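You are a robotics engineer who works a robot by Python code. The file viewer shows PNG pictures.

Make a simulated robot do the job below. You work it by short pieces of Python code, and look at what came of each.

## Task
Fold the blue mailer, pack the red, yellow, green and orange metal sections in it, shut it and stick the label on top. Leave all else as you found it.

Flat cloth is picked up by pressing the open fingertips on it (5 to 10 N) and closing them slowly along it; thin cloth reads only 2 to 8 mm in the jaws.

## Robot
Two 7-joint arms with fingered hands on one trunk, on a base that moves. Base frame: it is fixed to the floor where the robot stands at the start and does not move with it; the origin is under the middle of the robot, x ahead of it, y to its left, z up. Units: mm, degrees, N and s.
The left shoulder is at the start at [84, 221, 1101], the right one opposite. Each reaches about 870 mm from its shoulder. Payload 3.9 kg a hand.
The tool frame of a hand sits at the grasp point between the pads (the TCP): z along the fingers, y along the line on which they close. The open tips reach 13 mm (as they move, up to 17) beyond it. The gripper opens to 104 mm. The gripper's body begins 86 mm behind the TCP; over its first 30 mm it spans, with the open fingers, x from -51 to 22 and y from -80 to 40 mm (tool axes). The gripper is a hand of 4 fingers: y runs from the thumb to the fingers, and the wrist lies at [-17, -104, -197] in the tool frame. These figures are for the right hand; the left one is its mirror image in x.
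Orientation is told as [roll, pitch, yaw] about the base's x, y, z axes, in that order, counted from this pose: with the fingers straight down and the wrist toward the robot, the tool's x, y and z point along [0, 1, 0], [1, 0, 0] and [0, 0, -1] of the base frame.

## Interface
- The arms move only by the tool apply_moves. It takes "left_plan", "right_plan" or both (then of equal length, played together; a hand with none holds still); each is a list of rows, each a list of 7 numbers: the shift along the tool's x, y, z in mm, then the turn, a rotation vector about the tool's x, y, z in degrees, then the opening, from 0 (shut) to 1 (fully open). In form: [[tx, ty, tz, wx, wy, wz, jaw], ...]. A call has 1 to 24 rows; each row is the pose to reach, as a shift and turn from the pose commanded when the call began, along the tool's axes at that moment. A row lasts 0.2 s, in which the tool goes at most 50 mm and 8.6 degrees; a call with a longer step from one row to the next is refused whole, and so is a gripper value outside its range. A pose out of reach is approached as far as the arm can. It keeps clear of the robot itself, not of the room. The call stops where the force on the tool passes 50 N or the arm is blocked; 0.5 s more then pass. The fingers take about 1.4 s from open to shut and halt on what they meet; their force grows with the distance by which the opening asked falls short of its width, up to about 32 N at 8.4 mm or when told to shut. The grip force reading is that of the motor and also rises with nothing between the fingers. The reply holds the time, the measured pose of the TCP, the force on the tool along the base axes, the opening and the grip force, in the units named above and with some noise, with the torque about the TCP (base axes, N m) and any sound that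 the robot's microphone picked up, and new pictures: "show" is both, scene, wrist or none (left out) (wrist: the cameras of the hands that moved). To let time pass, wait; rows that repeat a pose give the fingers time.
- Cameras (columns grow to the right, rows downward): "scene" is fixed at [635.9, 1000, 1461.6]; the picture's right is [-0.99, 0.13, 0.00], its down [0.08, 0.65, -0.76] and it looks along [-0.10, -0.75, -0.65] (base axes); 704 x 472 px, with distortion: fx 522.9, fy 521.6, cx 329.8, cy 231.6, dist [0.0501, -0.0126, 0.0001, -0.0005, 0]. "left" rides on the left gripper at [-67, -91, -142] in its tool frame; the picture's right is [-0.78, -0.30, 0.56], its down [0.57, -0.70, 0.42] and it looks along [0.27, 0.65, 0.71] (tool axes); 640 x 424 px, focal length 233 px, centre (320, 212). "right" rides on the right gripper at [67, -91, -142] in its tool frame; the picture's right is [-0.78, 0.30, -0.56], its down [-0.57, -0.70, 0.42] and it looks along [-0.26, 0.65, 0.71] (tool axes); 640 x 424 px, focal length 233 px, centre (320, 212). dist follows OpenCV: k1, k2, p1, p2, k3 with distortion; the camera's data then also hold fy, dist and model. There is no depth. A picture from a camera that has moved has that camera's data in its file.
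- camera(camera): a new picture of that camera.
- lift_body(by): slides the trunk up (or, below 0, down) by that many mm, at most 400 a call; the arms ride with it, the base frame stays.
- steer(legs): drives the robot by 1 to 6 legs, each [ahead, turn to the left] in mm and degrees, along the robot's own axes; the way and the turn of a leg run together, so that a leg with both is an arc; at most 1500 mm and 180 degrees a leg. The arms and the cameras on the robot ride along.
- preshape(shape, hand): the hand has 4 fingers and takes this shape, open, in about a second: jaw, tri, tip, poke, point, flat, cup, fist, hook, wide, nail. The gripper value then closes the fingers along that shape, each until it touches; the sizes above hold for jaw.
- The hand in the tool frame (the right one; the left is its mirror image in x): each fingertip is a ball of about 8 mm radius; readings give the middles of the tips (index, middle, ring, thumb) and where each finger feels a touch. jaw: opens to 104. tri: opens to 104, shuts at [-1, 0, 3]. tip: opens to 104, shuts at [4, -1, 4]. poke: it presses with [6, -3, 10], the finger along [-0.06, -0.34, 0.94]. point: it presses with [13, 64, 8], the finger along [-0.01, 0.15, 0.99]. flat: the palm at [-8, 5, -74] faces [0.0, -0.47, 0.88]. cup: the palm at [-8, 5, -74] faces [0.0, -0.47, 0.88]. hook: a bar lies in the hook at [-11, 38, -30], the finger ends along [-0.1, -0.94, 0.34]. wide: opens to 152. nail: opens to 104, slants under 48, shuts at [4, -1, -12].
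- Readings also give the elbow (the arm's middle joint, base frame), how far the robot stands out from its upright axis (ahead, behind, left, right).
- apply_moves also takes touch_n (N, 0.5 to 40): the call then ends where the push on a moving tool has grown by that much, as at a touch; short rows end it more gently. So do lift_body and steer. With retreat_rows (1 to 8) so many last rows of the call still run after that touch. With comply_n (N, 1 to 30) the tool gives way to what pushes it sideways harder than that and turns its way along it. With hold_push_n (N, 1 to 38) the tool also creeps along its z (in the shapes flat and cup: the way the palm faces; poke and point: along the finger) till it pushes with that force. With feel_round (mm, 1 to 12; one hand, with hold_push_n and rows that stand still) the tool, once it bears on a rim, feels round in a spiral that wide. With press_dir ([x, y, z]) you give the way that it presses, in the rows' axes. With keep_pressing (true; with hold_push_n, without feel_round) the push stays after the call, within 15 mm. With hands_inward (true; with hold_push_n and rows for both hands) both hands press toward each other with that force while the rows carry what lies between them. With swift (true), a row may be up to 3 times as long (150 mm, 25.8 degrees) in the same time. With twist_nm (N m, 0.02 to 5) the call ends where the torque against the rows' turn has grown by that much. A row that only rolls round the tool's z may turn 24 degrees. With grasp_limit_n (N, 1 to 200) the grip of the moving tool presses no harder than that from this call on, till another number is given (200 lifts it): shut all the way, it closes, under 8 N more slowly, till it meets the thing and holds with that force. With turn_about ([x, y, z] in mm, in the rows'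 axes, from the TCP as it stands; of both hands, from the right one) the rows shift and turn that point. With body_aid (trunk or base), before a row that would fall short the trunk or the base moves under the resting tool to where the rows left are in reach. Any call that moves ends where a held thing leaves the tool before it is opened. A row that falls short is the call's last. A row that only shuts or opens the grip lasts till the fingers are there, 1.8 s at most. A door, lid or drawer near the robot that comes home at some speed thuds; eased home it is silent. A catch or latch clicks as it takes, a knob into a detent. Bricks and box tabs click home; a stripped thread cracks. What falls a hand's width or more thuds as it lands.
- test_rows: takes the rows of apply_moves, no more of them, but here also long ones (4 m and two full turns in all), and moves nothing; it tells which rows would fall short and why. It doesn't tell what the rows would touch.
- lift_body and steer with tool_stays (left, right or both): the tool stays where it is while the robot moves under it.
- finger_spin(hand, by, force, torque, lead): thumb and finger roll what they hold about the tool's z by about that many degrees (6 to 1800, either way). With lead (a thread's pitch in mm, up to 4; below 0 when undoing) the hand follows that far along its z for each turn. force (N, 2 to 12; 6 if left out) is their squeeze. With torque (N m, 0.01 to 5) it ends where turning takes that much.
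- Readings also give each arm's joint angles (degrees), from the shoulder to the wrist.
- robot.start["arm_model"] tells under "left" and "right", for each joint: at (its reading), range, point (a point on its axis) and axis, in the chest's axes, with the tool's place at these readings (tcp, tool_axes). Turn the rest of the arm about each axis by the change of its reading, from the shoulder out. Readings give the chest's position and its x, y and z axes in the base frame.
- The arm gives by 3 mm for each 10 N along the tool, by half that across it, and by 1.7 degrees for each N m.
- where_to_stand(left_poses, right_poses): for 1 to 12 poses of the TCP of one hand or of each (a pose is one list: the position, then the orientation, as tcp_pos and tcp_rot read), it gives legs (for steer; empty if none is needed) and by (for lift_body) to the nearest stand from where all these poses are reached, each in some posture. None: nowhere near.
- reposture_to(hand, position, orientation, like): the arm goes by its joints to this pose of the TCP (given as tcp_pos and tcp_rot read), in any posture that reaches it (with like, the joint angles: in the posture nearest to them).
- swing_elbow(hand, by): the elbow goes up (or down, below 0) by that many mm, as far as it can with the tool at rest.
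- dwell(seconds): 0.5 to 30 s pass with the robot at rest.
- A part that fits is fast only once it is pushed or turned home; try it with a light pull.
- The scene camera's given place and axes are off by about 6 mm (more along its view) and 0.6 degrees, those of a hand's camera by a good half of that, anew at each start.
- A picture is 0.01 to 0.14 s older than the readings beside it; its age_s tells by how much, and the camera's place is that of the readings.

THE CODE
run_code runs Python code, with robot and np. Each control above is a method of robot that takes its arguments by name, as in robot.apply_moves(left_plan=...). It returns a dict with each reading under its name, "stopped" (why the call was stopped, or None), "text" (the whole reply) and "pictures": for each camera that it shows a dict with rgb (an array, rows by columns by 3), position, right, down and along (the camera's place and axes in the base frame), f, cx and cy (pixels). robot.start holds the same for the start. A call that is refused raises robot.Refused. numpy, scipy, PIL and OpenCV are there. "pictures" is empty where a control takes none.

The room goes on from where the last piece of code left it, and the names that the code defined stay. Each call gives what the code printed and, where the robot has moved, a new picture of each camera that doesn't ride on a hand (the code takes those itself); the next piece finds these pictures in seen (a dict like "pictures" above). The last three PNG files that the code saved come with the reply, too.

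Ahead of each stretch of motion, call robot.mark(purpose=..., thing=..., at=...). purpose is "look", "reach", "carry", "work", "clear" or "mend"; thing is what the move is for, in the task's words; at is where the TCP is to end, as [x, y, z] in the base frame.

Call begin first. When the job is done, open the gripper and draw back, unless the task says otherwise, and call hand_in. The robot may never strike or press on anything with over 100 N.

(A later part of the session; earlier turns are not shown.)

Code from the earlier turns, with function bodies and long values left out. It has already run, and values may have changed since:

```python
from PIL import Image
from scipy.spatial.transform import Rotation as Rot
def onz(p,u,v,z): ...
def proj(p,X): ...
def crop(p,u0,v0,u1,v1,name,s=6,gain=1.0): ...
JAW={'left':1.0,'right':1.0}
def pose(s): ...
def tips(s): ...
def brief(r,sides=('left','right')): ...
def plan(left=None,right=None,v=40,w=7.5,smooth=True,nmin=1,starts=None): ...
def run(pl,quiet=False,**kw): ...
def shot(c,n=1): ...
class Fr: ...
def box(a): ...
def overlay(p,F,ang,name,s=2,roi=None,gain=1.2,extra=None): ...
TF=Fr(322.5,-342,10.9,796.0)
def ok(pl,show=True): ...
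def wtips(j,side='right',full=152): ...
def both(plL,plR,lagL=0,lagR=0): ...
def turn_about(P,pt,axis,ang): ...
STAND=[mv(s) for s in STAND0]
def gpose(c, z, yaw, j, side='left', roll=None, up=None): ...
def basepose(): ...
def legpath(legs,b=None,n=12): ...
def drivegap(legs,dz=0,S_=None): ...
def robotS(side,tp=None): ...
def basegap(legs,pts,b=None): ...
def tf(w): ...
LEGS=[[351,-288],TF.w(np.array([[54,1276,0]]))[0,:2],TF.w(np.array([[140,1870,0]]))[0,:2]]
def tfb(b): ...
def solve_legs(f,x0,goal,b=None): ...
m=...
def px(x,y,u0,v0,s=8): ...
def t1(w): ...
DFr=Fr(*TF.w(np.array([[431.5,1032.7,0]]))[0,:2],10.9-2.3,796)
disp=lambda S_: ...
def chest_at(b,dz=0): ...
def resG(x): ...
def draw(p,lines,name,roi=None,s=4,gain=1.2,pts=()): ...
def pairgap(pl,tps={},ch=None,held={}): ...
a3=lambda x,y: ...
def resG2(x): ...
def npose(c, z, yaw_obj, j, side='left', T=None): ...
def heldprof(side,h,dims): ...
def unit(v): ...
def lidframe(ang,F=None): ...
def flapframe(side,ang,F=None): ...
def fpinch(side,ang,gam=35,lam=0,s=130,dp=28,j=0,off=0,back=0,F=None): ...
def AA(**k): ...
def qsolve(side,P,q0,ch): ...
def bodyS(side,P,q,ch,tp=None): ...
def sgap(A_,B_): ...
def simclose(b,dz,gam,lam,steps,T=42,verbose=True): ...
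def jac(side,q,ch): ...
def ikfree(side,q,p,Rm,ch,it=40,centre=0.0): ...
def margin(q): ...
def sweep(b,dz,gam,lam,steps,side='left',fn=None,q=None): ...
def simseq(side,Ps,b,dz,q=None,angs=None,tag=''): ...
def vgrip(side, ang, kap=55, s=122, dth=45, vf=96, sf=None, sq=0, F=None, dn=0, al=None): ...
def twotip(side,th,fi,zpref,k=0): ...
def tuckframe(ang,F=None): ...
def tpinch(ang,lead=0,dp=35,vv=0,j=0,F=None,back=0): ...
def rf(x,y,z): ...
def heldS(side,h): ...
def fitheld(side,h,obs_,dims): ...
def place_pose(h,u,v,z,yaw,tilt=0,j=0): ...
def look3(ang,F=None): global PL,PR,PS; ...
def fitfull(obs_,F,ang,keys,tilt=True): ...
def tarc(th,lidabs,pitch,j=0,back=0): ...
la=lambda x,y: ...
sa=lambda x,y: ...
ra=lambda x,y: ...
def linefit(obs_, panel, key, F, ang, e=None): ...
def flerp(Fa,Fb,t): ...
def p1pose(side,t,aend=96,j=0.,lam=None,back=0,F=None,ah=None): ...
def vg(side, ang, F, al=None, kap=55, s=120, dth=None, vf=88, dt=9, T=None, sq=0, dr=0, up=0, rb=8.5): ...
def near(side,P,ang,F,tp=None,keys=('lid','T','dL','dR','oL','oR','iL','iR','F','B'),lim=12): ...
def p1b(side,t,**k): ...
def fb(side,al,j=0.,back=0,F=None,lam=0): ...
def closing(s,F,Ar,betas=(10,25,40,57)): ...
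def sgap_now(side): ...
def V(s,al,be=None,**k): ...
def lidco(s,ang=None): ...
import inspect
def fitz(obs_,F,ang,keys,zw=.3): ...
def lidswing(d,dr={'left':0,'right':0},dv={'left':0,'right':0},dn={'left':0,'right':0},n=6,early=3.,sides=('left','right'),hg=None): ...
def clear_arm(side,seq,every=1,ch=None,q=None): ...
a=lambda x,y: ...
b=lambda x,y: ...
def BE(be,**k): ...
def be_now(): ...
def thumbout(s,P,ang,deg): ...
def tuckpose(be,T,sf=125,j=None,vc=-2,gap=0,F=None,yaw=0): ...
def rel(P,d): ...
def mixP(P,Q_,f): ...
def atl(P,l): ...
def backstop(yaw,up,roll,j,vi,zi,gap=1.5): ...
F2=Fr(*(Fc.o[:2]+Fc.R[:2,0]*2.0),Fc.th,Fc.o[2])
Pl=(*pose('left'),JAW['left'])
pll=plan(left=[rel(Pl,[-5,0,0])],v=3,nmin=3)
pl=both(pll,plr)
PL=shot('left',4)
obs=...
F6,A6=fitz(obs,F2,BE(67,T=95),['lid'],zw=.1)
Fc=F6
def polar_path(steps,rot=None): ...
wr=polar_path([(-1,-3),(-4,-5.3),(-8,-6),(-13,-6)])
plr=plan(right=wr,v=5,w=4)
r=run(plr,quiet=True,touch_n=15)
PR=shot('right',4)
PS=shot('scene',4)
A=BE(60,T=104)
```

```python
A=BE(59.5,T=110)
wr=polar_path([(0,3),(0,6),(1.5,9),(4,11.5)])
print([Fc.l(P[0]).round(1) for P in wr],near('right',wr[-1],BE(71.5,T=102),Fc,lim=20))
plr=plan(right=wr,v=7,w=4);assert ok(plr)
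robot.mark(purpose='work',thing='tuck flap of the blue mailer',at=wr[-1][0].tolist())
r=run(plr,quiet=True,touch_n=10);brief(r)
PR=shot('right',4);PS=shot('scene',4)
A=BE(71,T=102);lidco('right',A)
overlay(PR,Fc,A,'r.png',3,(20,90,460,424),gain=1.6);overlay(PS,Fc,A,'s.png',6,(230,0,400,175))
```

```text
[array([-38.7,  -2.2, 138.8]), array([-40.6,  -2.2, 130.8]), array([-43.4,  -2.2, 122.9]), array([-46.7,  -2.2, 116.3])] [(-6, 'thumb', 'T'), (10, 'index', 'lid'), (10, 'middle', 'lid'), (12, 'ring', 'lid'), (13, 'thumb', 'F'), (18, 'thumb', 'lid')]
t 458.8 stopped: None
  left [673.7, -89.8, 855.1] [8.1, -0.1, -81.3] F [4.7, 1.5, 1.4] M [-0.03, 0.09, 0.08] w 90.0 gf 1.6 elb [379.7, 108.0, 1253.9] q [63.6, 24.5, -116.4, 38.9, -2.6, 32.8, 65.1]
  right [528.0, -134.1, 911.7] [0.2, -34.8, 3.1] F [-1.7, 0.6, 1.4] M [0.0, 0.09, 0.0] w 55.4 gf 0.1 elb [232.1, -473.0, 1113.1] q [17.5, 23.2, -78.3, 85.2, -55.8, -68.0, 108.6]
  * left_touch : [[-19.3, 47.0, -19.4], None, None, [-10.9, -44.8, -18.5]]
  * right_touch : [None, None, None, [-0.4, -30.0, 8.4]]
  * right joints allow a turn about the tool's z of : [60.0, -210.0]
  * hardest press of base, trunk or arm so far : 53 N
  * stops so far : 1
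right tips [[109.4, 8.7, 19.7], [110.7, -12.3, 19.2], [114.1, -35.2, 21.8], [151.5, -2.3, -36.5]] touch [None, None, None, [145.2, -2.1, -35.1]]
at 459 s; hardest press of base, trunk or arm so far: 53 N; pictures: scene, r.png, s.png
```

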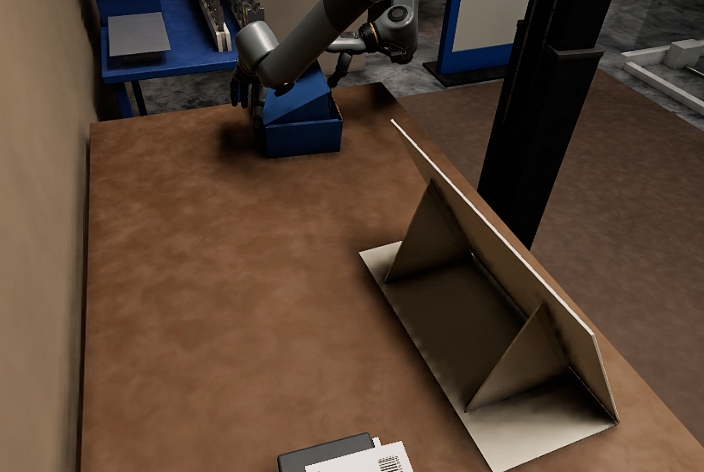

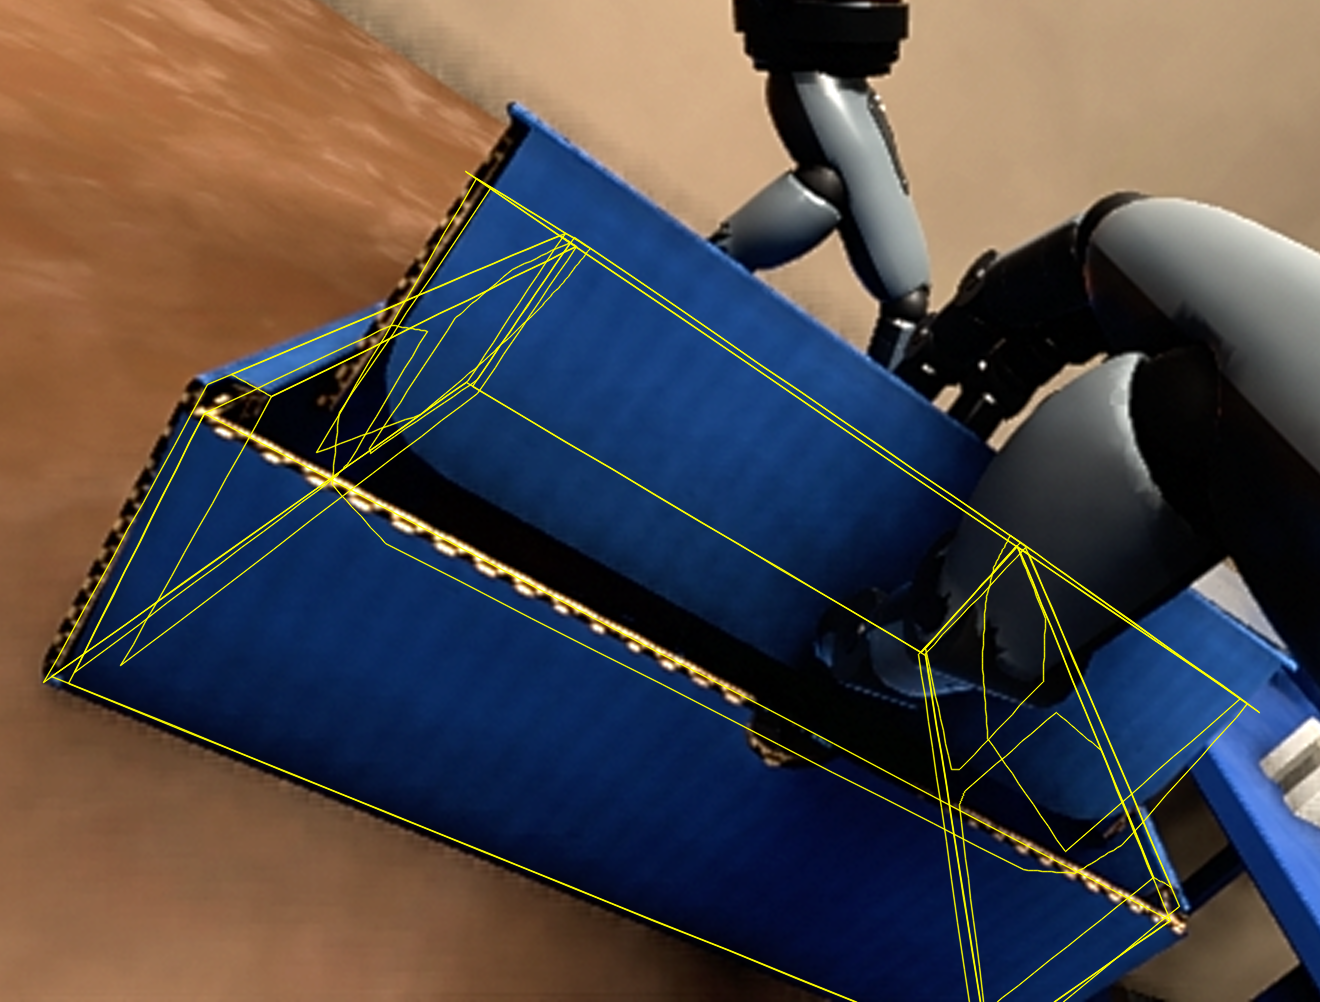

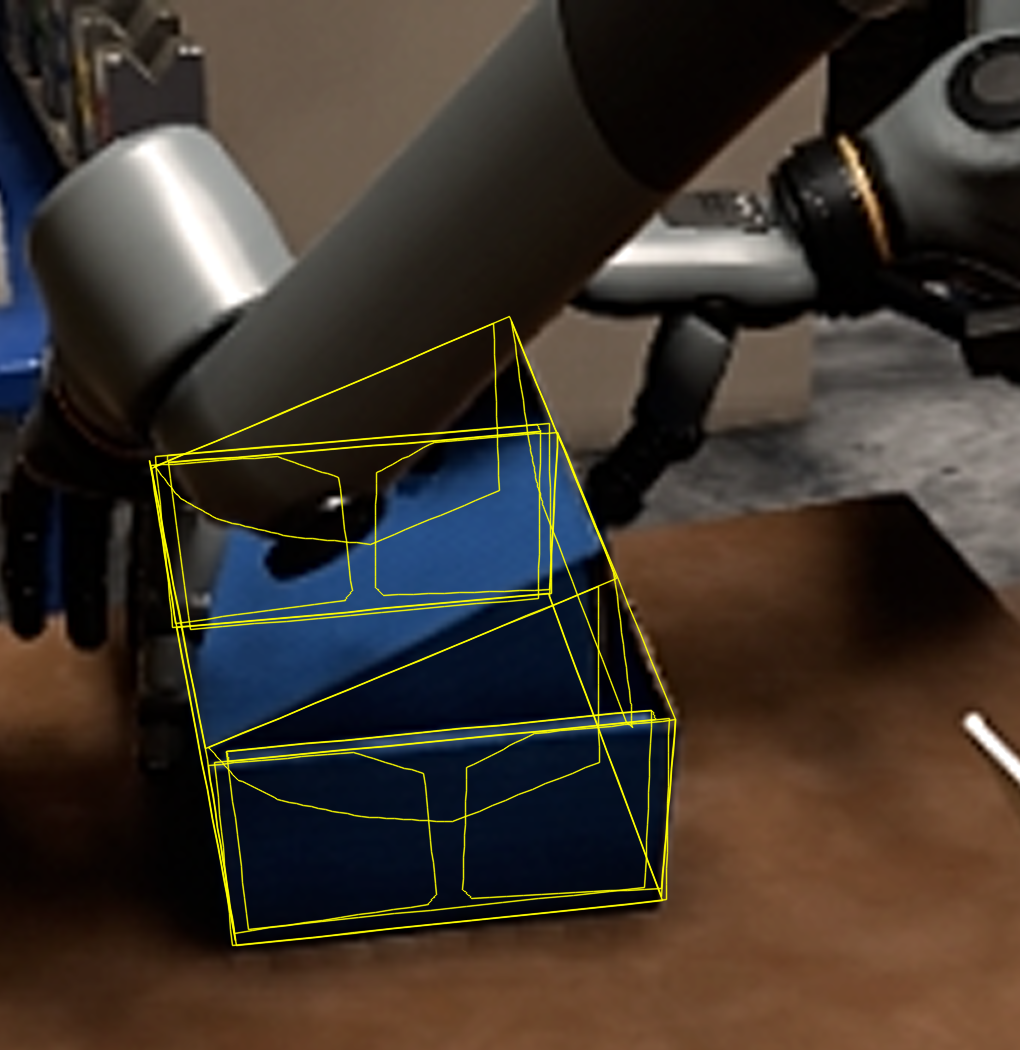

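```python
obs=[(PR,('lid',2),*px(514,110,20,90,3)),(PR,('lid',1),*px(1292,668,20,90,3)),(PS,('lid',2),*px(601,548,230,0,6)),(PR,(-83,126,-1.5),*px(46,680,20,90,3)),(PS,(-83,126,-1.5),*px(668,905,230,0,6)),(PR,('dL',5),*px(322,408,20,90,3))]
F6,A6=fitz(obs,Fc,BE(66,T=110),['lid'],zw=.1)
T_=linefit([(PR,4,3,*px(500,510,20,90,3)),(PR,4,3,*px(700,625,20,90,3)),(PR,4,3,*px(1030,805,20,90,3))],'T','T',F6,A6)
Fc=F6;A=dict(A6,T=T_);print(be_now(),box(A)['T'][4].round(1));lidco('right',A);print(Fc.l(tips('right')).round(1))
print(near('right',(*pose('right'),JAW['right']),A,Fc,lim=20))
overlay(PR,Fc,A,'r.png',3,(20,90,460,424),gain=1.6)
```

```text
frame [ 570.7 -129.9    3.2   -0.7] {'lid': 69.1}
[[0.3, -0.0], [-1.0, 0.4], [0.3, -0.6], [-3.5, -0.5], [-0.2, -0.4], [6.3, 0.3]]
T [109.1] [-0.5  0.7 -0.2]
66.19999999999999 [-66.5  89.   69.5]
right tips [[109.7, 9.1, 9.5], [110.8, -11.9, 9.0], [114.3, -34.9, 11.3], [146.9, -2.3, -50.0]] touch [None, None, None, [140.7, -2.1, -48.1]]
[[-11.1   9.1 130.8]
 [-12.4 -11.9 130.8]
 [-14.6 -34.9 134.3]
 [-69.1  -2.3  91.4]]
[(-5, 'thumb', 'T'), (0, 'index', 'lid'), (0, 'middle', 'lid'), (2, 'ring', 'lid'), (14, 'thumb', 'F')]
at 459 s; hardest press of base, trunk or arm so far: 53 N; pictures: r.png
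```

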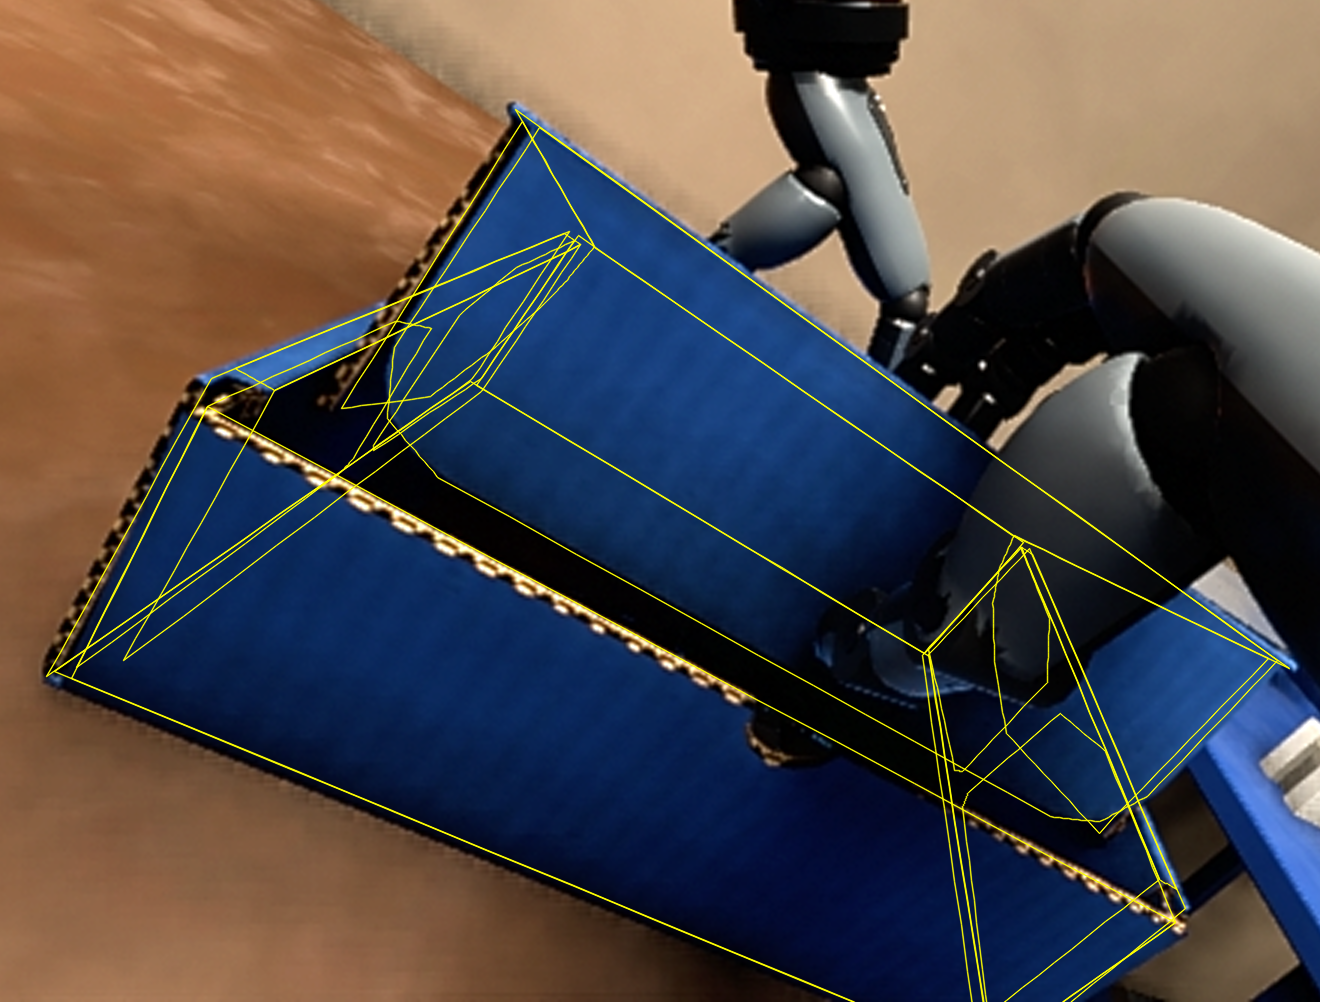

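```python
p,Rm=pose('right');Tt=tips('right');f0=(Tt[0]+Tt[1])/2;h,sv,vv,nn_=lidframe(A);b0=be_now();wr=[];bes=[68.5,71,74.5,80,85,90]
for be,dp in zip(bes,[3.5,9,16,26,34,41]):
    f=h+Rot.from_rotvec(-vv*np.radians(be-b0)).apply(f0-h-1.5*nn_)
    wr.append(turn_about((p+f-f0,Rm,JAW['right']),f,vv,dp))
for be,P in zip(bes,wr): print(be,Fc.l(P[0]+P[1]@wtips(P[2])[3]).round(),near('right',P,BE(be,T=np.interp(be,[66,71,90],[109,94,84])),Fc))
plr=plan(right=wr,v=8,w=4);print(len(plr['right']),clear_arm('right',plr['right'],4)[0],pairgap({'left':[(*pose('left'),JAW['left'])]*len(plr['right']),'right':plr['right']}));assert ok(plr)
robot.mark(purpose='work',thing='lid of the blue mailer',at=wr[-1][0].tolist())
r=run(plr,quiet=True,touch_n=16);brief(r)
PR=shot('right',4);PS=shot('scene',4);PL=shot('left',4)
A=BE(90,T=85);lidco('right',A)
overlay(PR,Fc,None,'r.png',2,None,gain=1.5);overlay(PL,Fc,A,'l.png',2,None,gain=1.5);overlay(PS,Fc,None,'s.png',6,(230,0,400,175),gain=1.6)
```

```text
68.5 [-75.  -2.  91.] [(-6, 'thumb', 'T'), (-2, 'index', 'lid'), (-2, 'middle', 'lid'), (1, 'ring', 'lid'), (9, 'thumb', 'F')]
71 [-80.  -2.  92.] [(-6, 'thumb', 'T'), (-2, 'middle', 'lid'), (-1, 'index', 'lid'), (1, 'ring', 'lid'), (8, 'thumb', 'F')]
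74.5 [-85.  -2.  94.] [(-2, 'middle', 'lid'), (-1, 'index', 'lid'), (0, 'thumb', 'T'), (1, 'ring', 'lid'), (9, 'thumb', 'F')]
80 [-91.  -2.  96.] [(-2, 'middle', 'lid'), (-1, 'index', 'lid'), (2, 'ring', 'lid'), (7, 'thumb', 'T')]
85 [-93.  -2.  96.] [(-2, 'middle', 'lid'), (-1, 'index', 'lid'), (2, 'ring', 'lid'), (10, 'thumb', 'T'), (10, 'thumb', 'lid')]
90 [-94.  -2.  95.] [(-2, 'middle', 'lid'), (-1, 'index', 'lid'), (2, 'ring', 'lid')]
14 [(0, 361, 85, 47, 0), (4, 363, 86, 47, 0), (8, 365, 88, 45, 0), (12, 365, 81, 40, 0), (13, 365, 79, 40, 0)] [75, 76, 76, 77, 77, 77, 76, 75, 72, 71, 69, 67, 67, 66]
t 460.9 stopped: stopped in row 9 (left hand): the held thing left the tool; the commanded pose is now the measured one
  left [670.8, -89.5, 857.3] [8.0, 0.0, -81.6] F [0.7, 0.0, 0.3] M [0.0, 0.01, 0.01] w 90.7 gf 0.0 elb [383.5, 111.3, 1255.7] q [64.0, 25.2, -116.3, 40.4, -3.1, 32.3, 65.2]
  right [517.3, -136.6, 904.2] [0.0, -13.7, 2.9] F [-0.2, 0.0, 0.1] M [-0.01, -0.01, 0.02] w 52.4 gf 0.1 elb [234.8, -474.8, 1113.4] q [17.1, 22.9, -71.9, 95.4, -28.8, -68.9, 87.3]
  * left_touch : [[-20.2, 49.7, -17.9], None, None, None]
  * right joints allow a turn about the tool's z of : [60.0, -240.0]
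  * hardest press of base, trunk or arm so far : 53 N
  * stops so far : 1
  * stopped in row 9 (left hand) : the held thing left the tool; the commanded pose is now the measured one
right tips [[105.6, 7.4, 33.1], [106.7, -15.6, 33.6], [105.8, -36.9, 37.5], [172.1, -3.4, 17.7]] touch []
at 461 s; hardest press of base, trunk or arm so far: 53 N; pictures: scene, r.png, l.png, s.png
```

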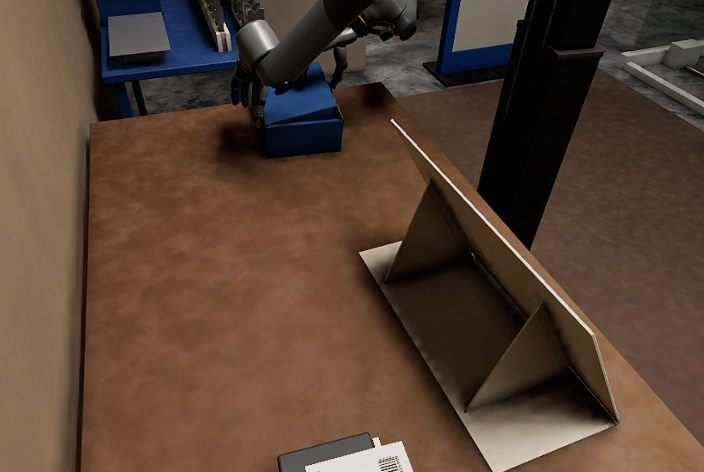

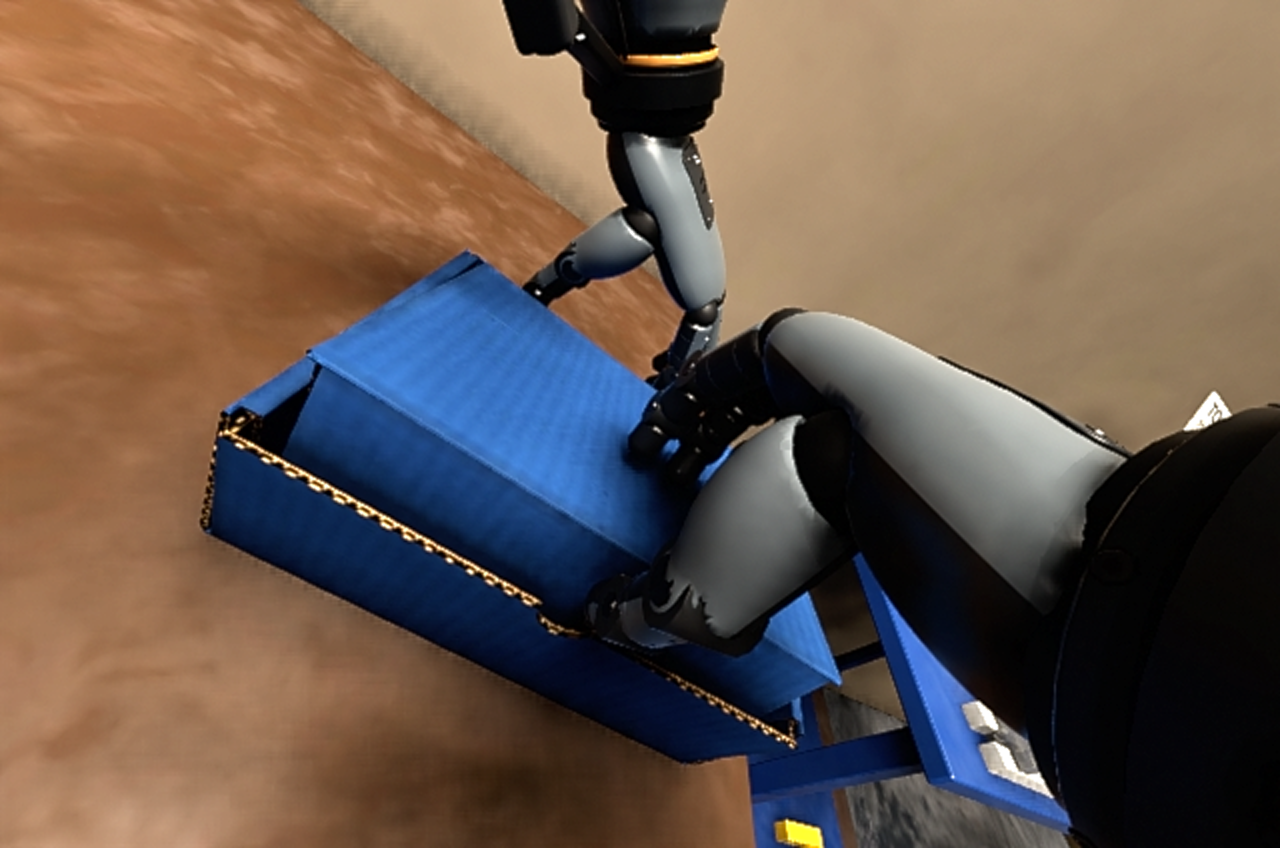

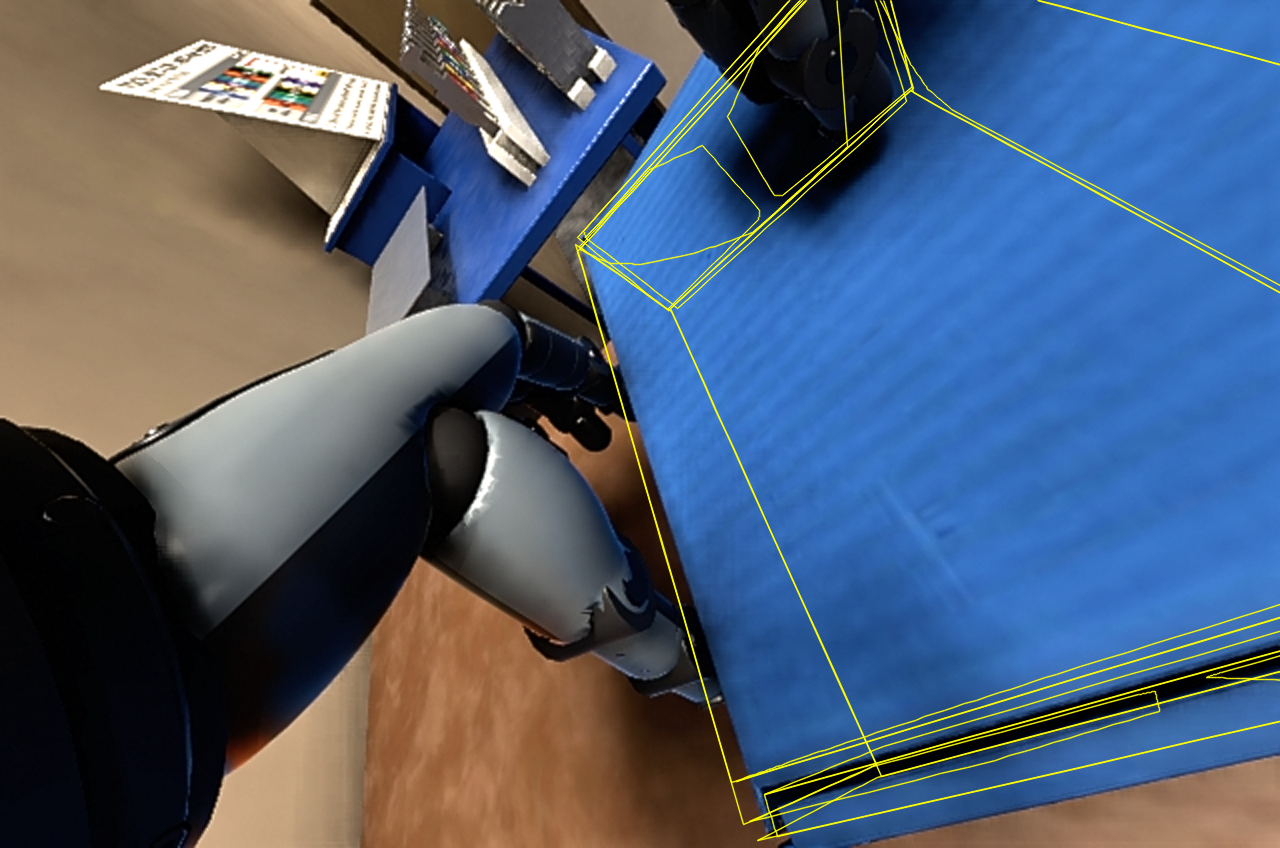

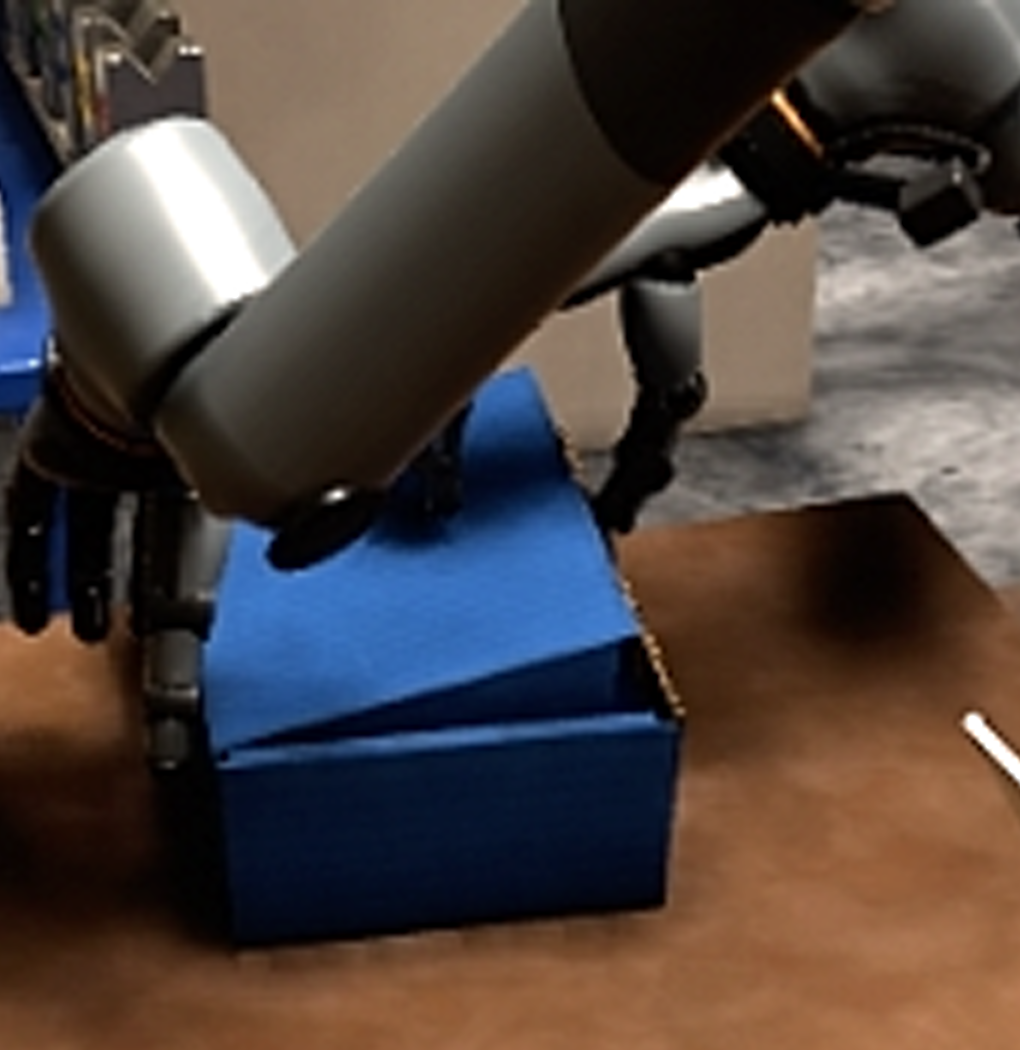

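```python
p,Rm=pose('right');Tt=tips('right');f0=(Tt[0]+Tt[1])/2;wr=[]
for du,dz,dp in[(-4,-8,7),(-6,-16,14),(-7,-24,20),(-7,-32,23)]:
    f=f0+Fc.R@[du,0,dz];wr.append(turn_about((p+f-f0,Rm,JAW['right']),f,vv,dp))
for P in wr: print(Fc.l(P[0]+wtips(P[2])[[0,3]]@P[1].T).round().tolist(),near('right',P,BE(90,T=84),Fc))
plr=plan(right=wr,v=5,w=3.5);print(len(plr['right']));assert ok(plr)
robot.mark(purpose='work',thing='lid of the blue mailer',at=wr[-1][0].tolist())
r=run(plr,quiet=True,touch_n=9);brief(r)
PR=shot('right',4);PS=shot('scene',4);PL=shot('left',4)
lidco('right',A)
overlay(PR,Fc,None,'r.png',2,None,gain=1.5);overlay(PL,Fc,None,'l.png',2,None,gain=1.5);overlay(PS,Fc,None,'s.png',6,(230,0,400,175),gain=1.6)
```

```text
[[-23.0, 6.0, 104.0], [-92.0, -3.0, 96.0]] []
[[-25.0, 6.0, 95.0], [-94.0, -3.0, 97.0]] [(7, 'middle', 'lid'), (8, 'index', 'lid')]
[[-26.0, 6.0, 87.0], [-95.0, -3.0, 96.0]] [(-1, 'middle', 'lid'), (0, 'index', 'lid'), (3, 'ring', 'lid')]
[[-26.0, 6.0, 79.0], [-94.0, -3.0, 91.0]] [(-9, 'middle', 'lid'), (-8, 'index', 'lid'), (-5, 'ring', 'lid'), (8, 'thumb', 'F')]
10
t 463.2 stopped: None
  left [671.0, -89.9, 857.2] [8.0, 0.0, -81.6] F [0.0, -0.4, 0.8] M [0.01, -0.02, 0.02] w 90.8 gf 0.0 elb [383.5, 110.1, 1257.2] q [63.8, 24.9, -116.3, 39.9, -2.9, 32.5, 65.1]
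  right [512.9, -136.2, 889.2] [0.1, 8.9, 3.1] F [1.3, -1.3, 6.1] M [0.04, -0.22, -0.08] w 53.1 gf 0.1 elb [258.2, -454.8, 1116.3] q [21.7, 19.1, -64.4, 94.5, 0.9, -75.5, 71.0]
  * right_touch : [[12.1, 35.6, 12.8], [-12.4, 32.9, 13.0], None, None]
  * right joints allow a turn about the tool's z of : [50.0, -160.0]
  * hardest press of base, trunk or arm so far : 53 N
  * stops so far : 1
right tips [[111.1, 8.2, 5.0], [110.4, -14.3, 4.5], [109.5, -36.1, 9.0], [179.4, -3.3, 17.0]] touch [[110.3, 9.0, -3.9], [113.0, -15.5, -3.7], None, None]
at 463 s; hardest press of base, trunk or arm so far: 53 N; pictures: scene, r.png, l.png, s.png
```

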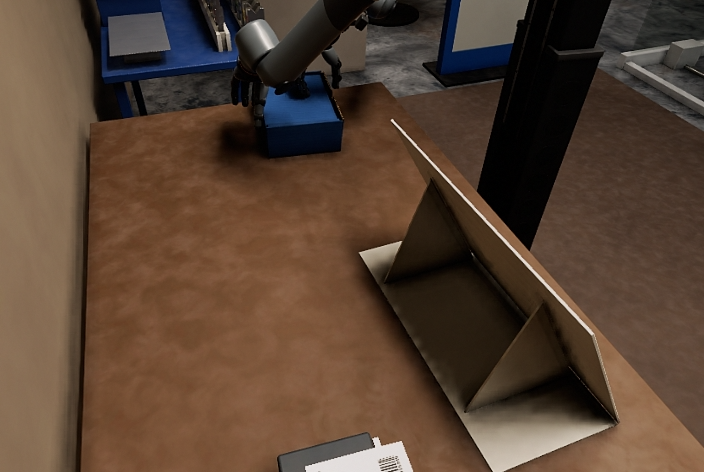

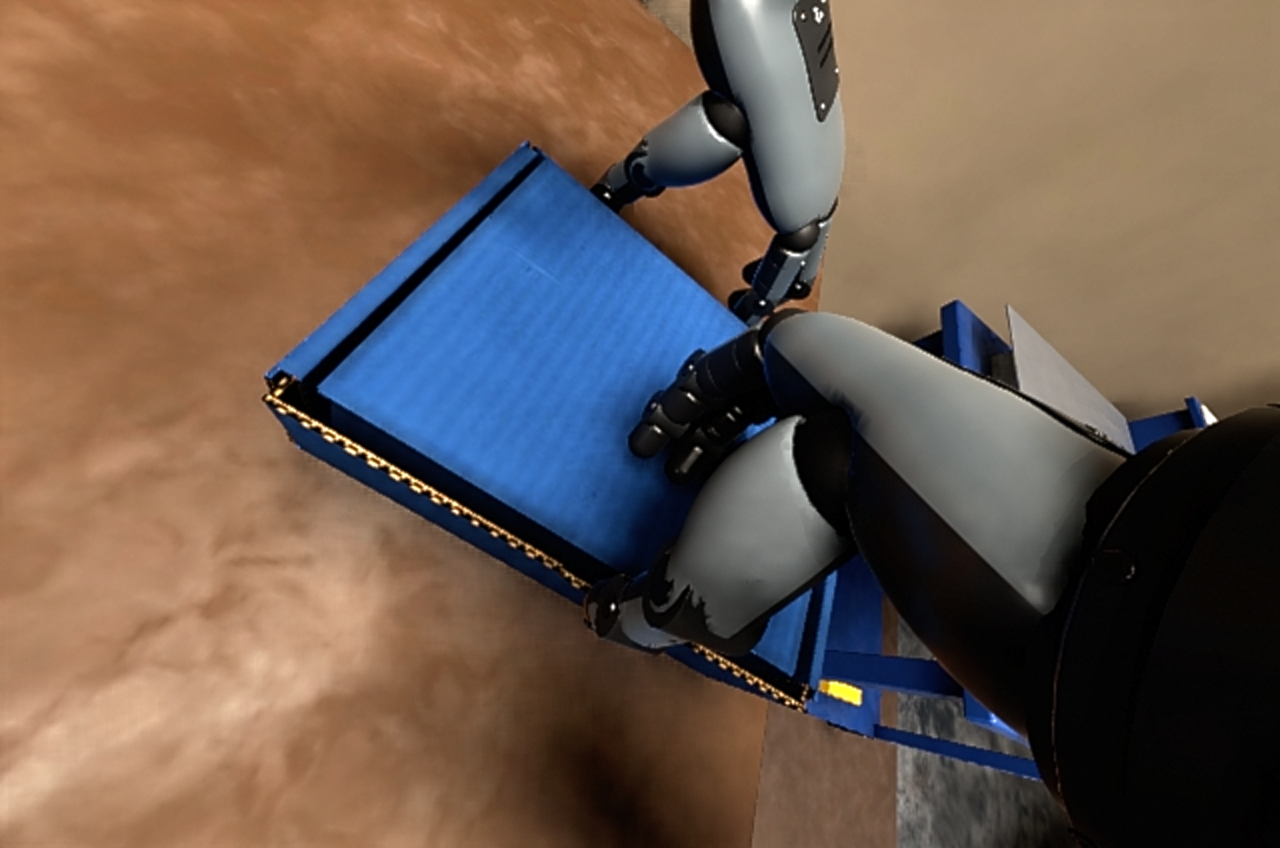

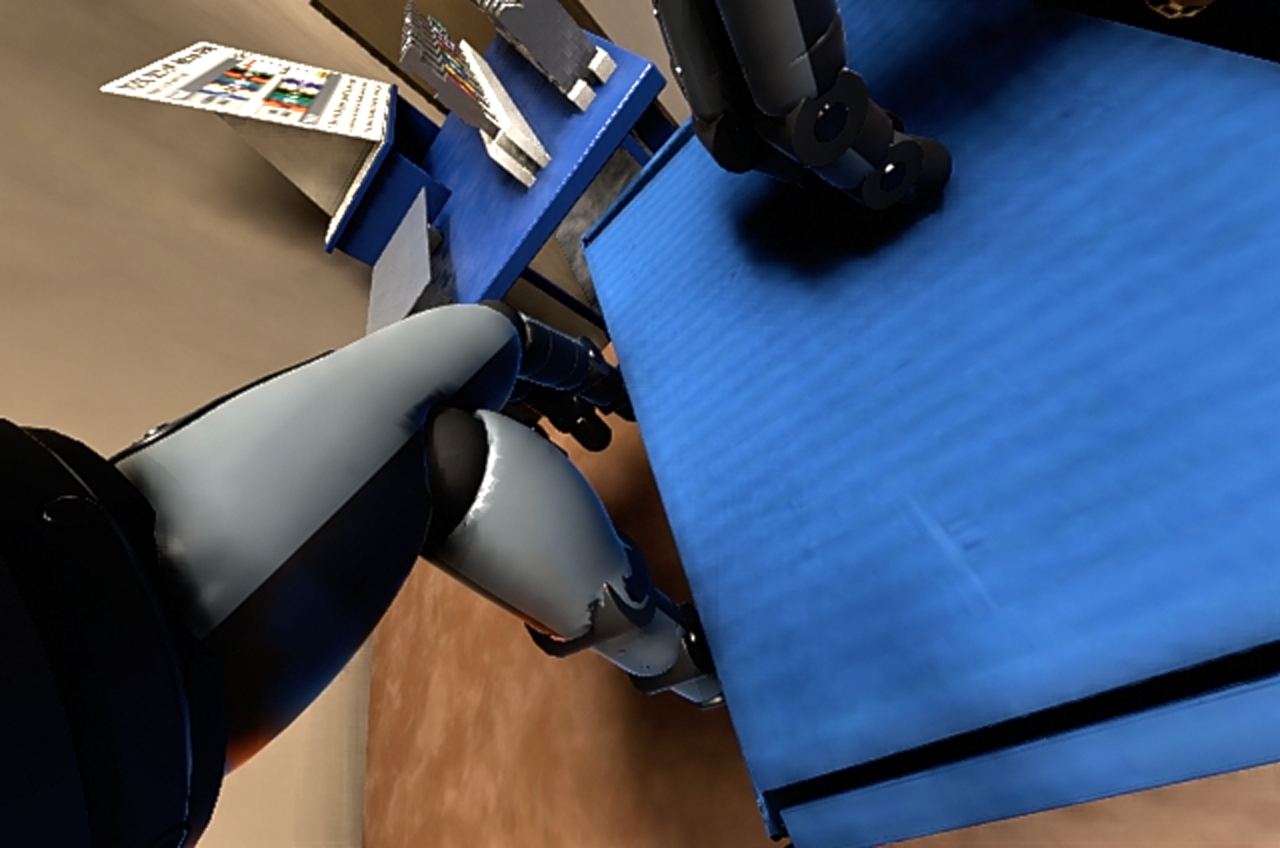

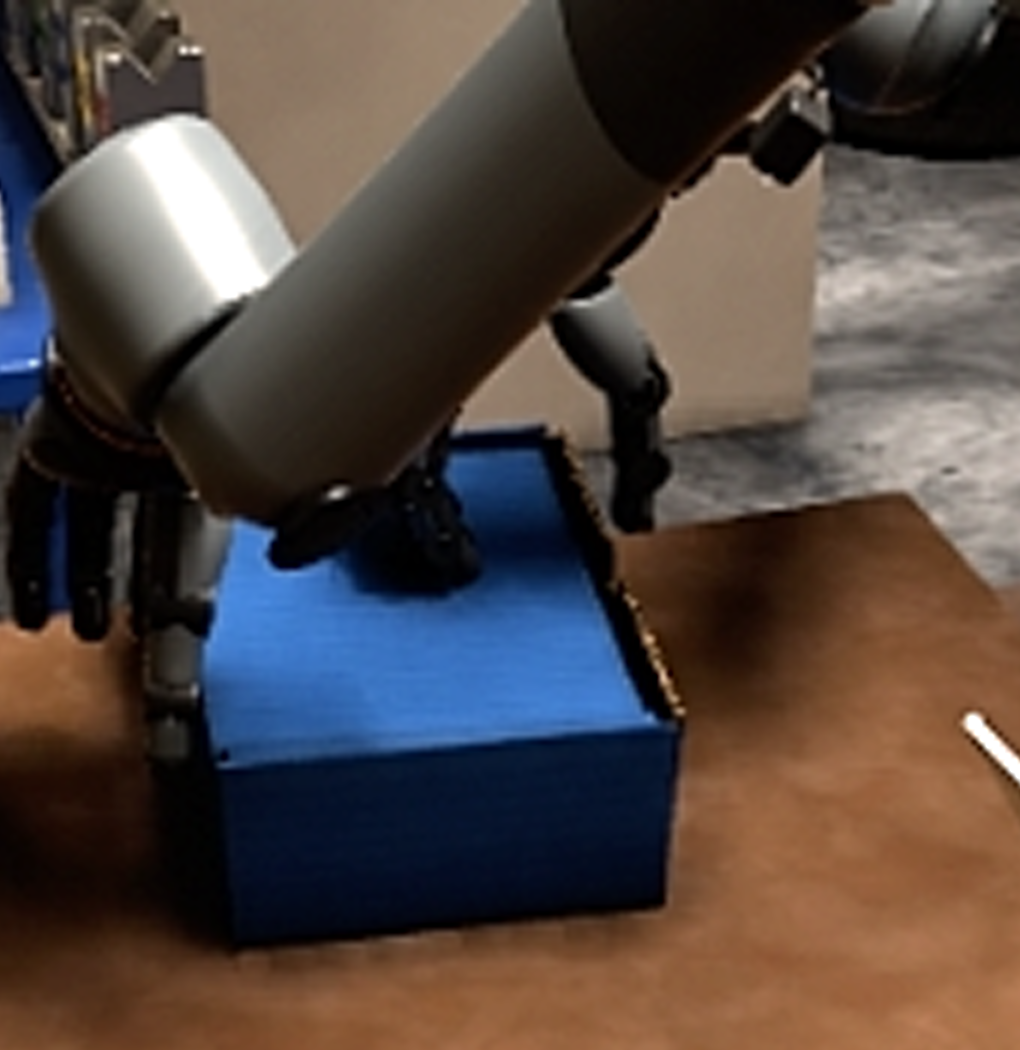

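```python
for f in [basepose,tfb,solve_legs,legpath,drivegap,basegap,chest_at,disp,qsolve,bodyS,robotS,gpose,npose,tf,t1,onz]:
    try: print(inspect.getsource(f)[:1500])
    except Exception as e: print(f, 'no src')
print([np.round(TF.l(P_),0).tolist() for P_ in STAND]);print(DFr.o,DFr.th,LEGS)
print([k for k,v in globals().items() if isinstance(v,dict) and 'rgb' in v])
crop(PS,260,410,440,472,'s.png',7,1.0)
import os;print(sorted(os.listdir('.'))[:100])
```

```text
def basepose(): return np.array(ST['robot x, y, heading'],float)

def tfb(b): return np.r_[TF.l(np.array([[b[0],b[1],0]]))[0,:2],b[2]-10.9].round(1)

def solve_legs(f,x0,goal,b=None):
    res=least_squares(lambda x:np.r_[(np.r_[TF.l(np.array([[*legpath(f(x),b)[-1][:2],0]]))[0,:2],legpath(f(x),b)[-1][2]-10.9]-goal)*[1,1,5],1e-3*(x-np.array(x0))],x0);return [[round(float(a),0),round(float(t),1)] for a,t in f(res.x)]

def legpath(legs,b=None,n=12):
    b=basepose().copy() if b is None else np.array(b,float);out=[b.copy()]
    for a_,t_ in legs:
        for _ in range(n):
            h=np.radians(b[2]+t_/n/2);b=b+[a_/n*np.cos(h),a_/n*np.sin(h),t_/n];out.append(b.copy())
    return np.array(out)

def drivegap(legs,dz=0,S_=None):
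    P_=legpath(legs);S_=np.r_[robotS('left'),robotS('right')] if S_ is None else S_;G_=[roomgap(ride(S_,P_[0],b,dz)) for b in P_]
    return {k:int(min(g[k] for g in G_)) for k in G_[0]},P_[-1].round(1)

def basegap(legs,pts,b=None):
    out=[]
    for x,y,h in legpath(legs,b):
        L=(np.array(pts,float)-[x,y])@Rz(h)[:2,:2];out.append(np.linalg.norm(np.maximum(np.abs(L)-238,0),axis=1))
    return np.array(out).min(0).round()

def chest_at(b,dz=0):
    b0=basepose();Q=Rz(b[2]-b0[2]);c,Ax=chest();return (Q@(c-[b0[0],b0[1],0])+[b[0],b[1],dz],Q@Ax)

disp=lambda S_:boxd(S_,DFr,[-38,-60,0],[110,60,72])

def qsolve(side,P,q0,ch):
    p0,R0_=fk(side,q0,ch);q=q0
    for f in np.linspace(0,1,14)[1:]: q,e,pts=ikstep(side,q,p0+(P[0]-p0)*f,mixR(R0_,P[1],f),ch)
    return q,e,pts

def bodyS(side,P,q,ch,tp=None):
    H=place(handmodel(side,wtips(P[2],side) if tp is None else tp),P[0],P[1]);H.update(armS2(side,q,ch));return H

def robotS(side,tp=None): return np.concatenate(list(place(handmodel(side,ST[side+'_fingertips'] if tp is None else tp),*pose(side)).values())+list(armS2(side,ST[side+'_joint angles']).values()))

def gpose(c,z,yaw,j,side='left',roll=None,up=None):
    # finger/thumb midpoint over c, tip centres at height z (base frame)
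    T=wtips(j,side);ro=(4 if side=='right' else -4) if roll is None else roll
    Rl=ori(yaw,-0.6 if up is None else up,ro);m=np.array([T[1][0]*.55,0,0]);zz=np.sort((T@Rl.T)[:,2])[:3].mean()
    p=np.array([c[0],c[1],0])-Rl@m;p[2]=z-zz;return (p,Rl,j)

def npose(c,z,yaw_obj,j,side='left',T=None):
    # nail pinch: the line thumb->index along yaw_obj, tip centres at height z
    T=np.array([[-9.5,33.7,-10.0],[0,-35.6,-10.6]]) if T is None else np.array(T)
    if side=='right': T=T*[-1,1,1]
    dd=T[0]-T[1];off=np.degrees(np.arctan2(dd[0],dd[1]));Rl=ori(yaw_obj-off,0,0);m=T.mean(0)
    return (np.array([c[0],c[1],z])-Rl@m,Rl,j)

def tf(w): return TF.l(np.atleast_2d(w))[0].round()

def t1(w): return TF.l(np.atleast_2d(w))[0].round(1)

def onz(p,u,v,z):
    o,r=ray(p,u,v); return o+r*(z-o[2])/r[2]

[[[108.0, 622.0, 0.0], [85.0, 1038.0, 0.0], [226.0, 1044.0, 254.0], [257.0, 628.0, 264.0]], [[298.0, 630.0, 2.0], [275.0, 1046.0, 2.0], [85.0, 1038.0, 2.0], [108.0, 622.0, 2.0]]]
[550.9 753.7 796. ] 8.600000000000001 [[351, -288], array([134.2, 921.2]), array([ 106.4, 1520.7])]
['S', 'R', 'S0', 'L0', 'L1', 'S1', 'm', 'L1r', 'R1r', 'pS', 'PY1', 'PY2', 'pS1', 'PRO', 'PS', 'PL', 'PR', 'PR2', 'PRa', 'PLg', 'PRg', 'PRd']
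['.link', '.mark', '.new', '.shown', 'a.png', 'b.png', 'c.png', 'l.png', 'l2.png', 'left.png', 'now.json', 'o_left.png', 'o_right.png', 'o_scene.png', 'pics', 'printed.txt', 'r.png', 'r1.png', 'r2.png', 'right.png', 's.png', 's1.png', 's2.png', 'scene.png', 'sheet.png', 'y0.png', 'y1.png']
at 463 s; hardest press of base, trunk or arm so far: 53 N; pictures: s.png
```

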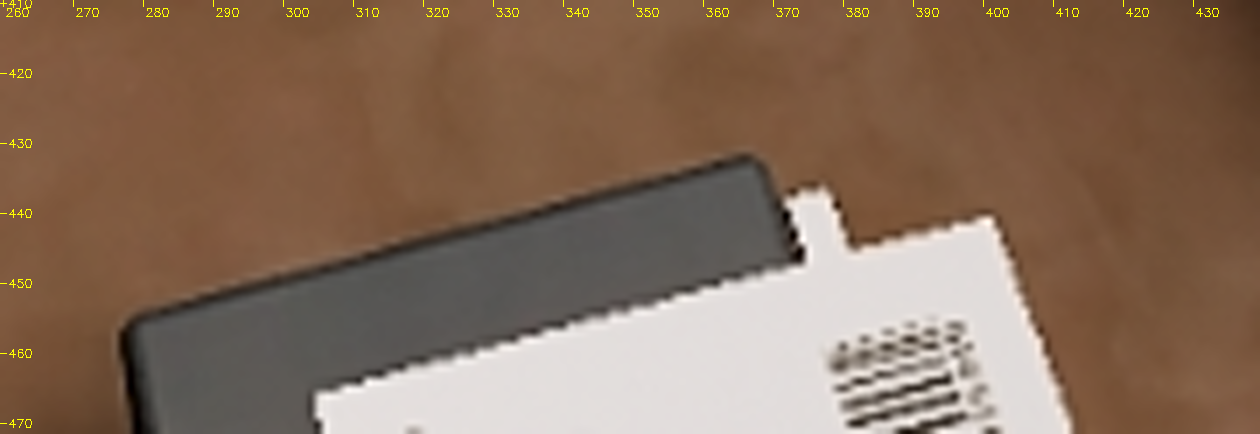

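```python
for nm in['L0','L1','L1r','R1r','m']:
    p=globals()[nm]
    try: print(nm,np.round(p['position']),proj(p,DFr.w(np.array([[-37,40,70.],[-37,-40,70],[110,60,70],[110,-60,0]]))).round().tolist())
    except Exception as e: print(nm,e)
print(sorted(os.listdir('pics'))[:20],len(os.listdir('pics')))
```

```text
L0 [ 502.  138. 1160.] [[114.0, 509.0], [143.0, 486.0], [122.0, 410.0], [190.0, 376.0]]
L1 [354.   6. 918.] [[-10000.0, -10000.0], [-10000.0, -10000.0], [-10000.0, -10000.0], [-10000.0, -10000.0]]
L1r [352.  10. 921.] [[-10000.0, -10000.0], [-10000.0, -10000.0], [-10000.0, -10000.0], [-10000.0, -10000.0]]
R1r [ 103. -385.  956.] [[339.0, -92.0], [348.0, -79.0], [366.0, -64.0], [365.0, -22.0]]
m [ 215.  734. 1259.] [[259.0, 329.0], [284.0, 368.0], [297.0, 288.0], [309.0, 344.0]]
['000_left.json', '000_left.png', '000_right.json', '000_right.png', '000_scene.json', '000_scene.png', '001_scene.json', '001_scene.png', '002_scene.json', '002_scene.png', '003_left.json', '003_left.png', '004_right.json', '004_right.png', '005_scene.json', '005_scene.png', '006_scene.json', '006_scene.png', '007_scene.json', '007_scene.png'] 2742
at 463 s; hardest press of base, trunk or arm so far: 53 N; pictures: none, as the robot has not moved
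```

View /tmp/sheet.png

```text
The path /tmp/sheet.png does not exist. Please provide a valid path.
```

```python
crop(m,235,270,345,385,'a.png',9,1.0)
Image.open('sheet.png').save('b.png')
import json
best=[]
for fn in sorted(os.listdir('pics')):
    if fn.endswith('.json') and 'scene' not in fn:
        try:
            d=json.load(open('pics/'+fn));pos=np.array(d['position']);c=DFr.w(np.array([0,0,70.]));dd=c-pos
            if dd@np.array(d['along'])/np.linalg.norm(dd)>.6: best.append((round(float(np.linalg.norm(dd))),fn,pos.round().tolist()))
        except Exception as e: pass
print(sorted(best)[:30:3])
```

```text
[(523, '1045_right.json', [206.0, 738.0, 1259.0]), (523, '1048_right.json', [206.0, 738.0, 1259.0]), (523, '1060_right.json', [206.0, 738.0, 1259.0]), (523, '1063_right.json', [206.0, 738.0, 1259.0]), (623, '1004_right.json', [368.0, 176.0, 1010.0]), (623, '1007_right.json', [368.0, 176.0, 1010.0]), (623, '1010_right.json', [368.0, 176.0, 1010.0]), (623, '1019_right.json', [366.0, 176.0, 1012.0]), (660, '921_left.json', [944.0, 227.0, 936.0]), (664, '926_left.json', [944.0, 226.0, 955.0])]
at 463 s; hardest press of base, trunk or arm so far: 53 N; pictures: a.png, b.png
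```

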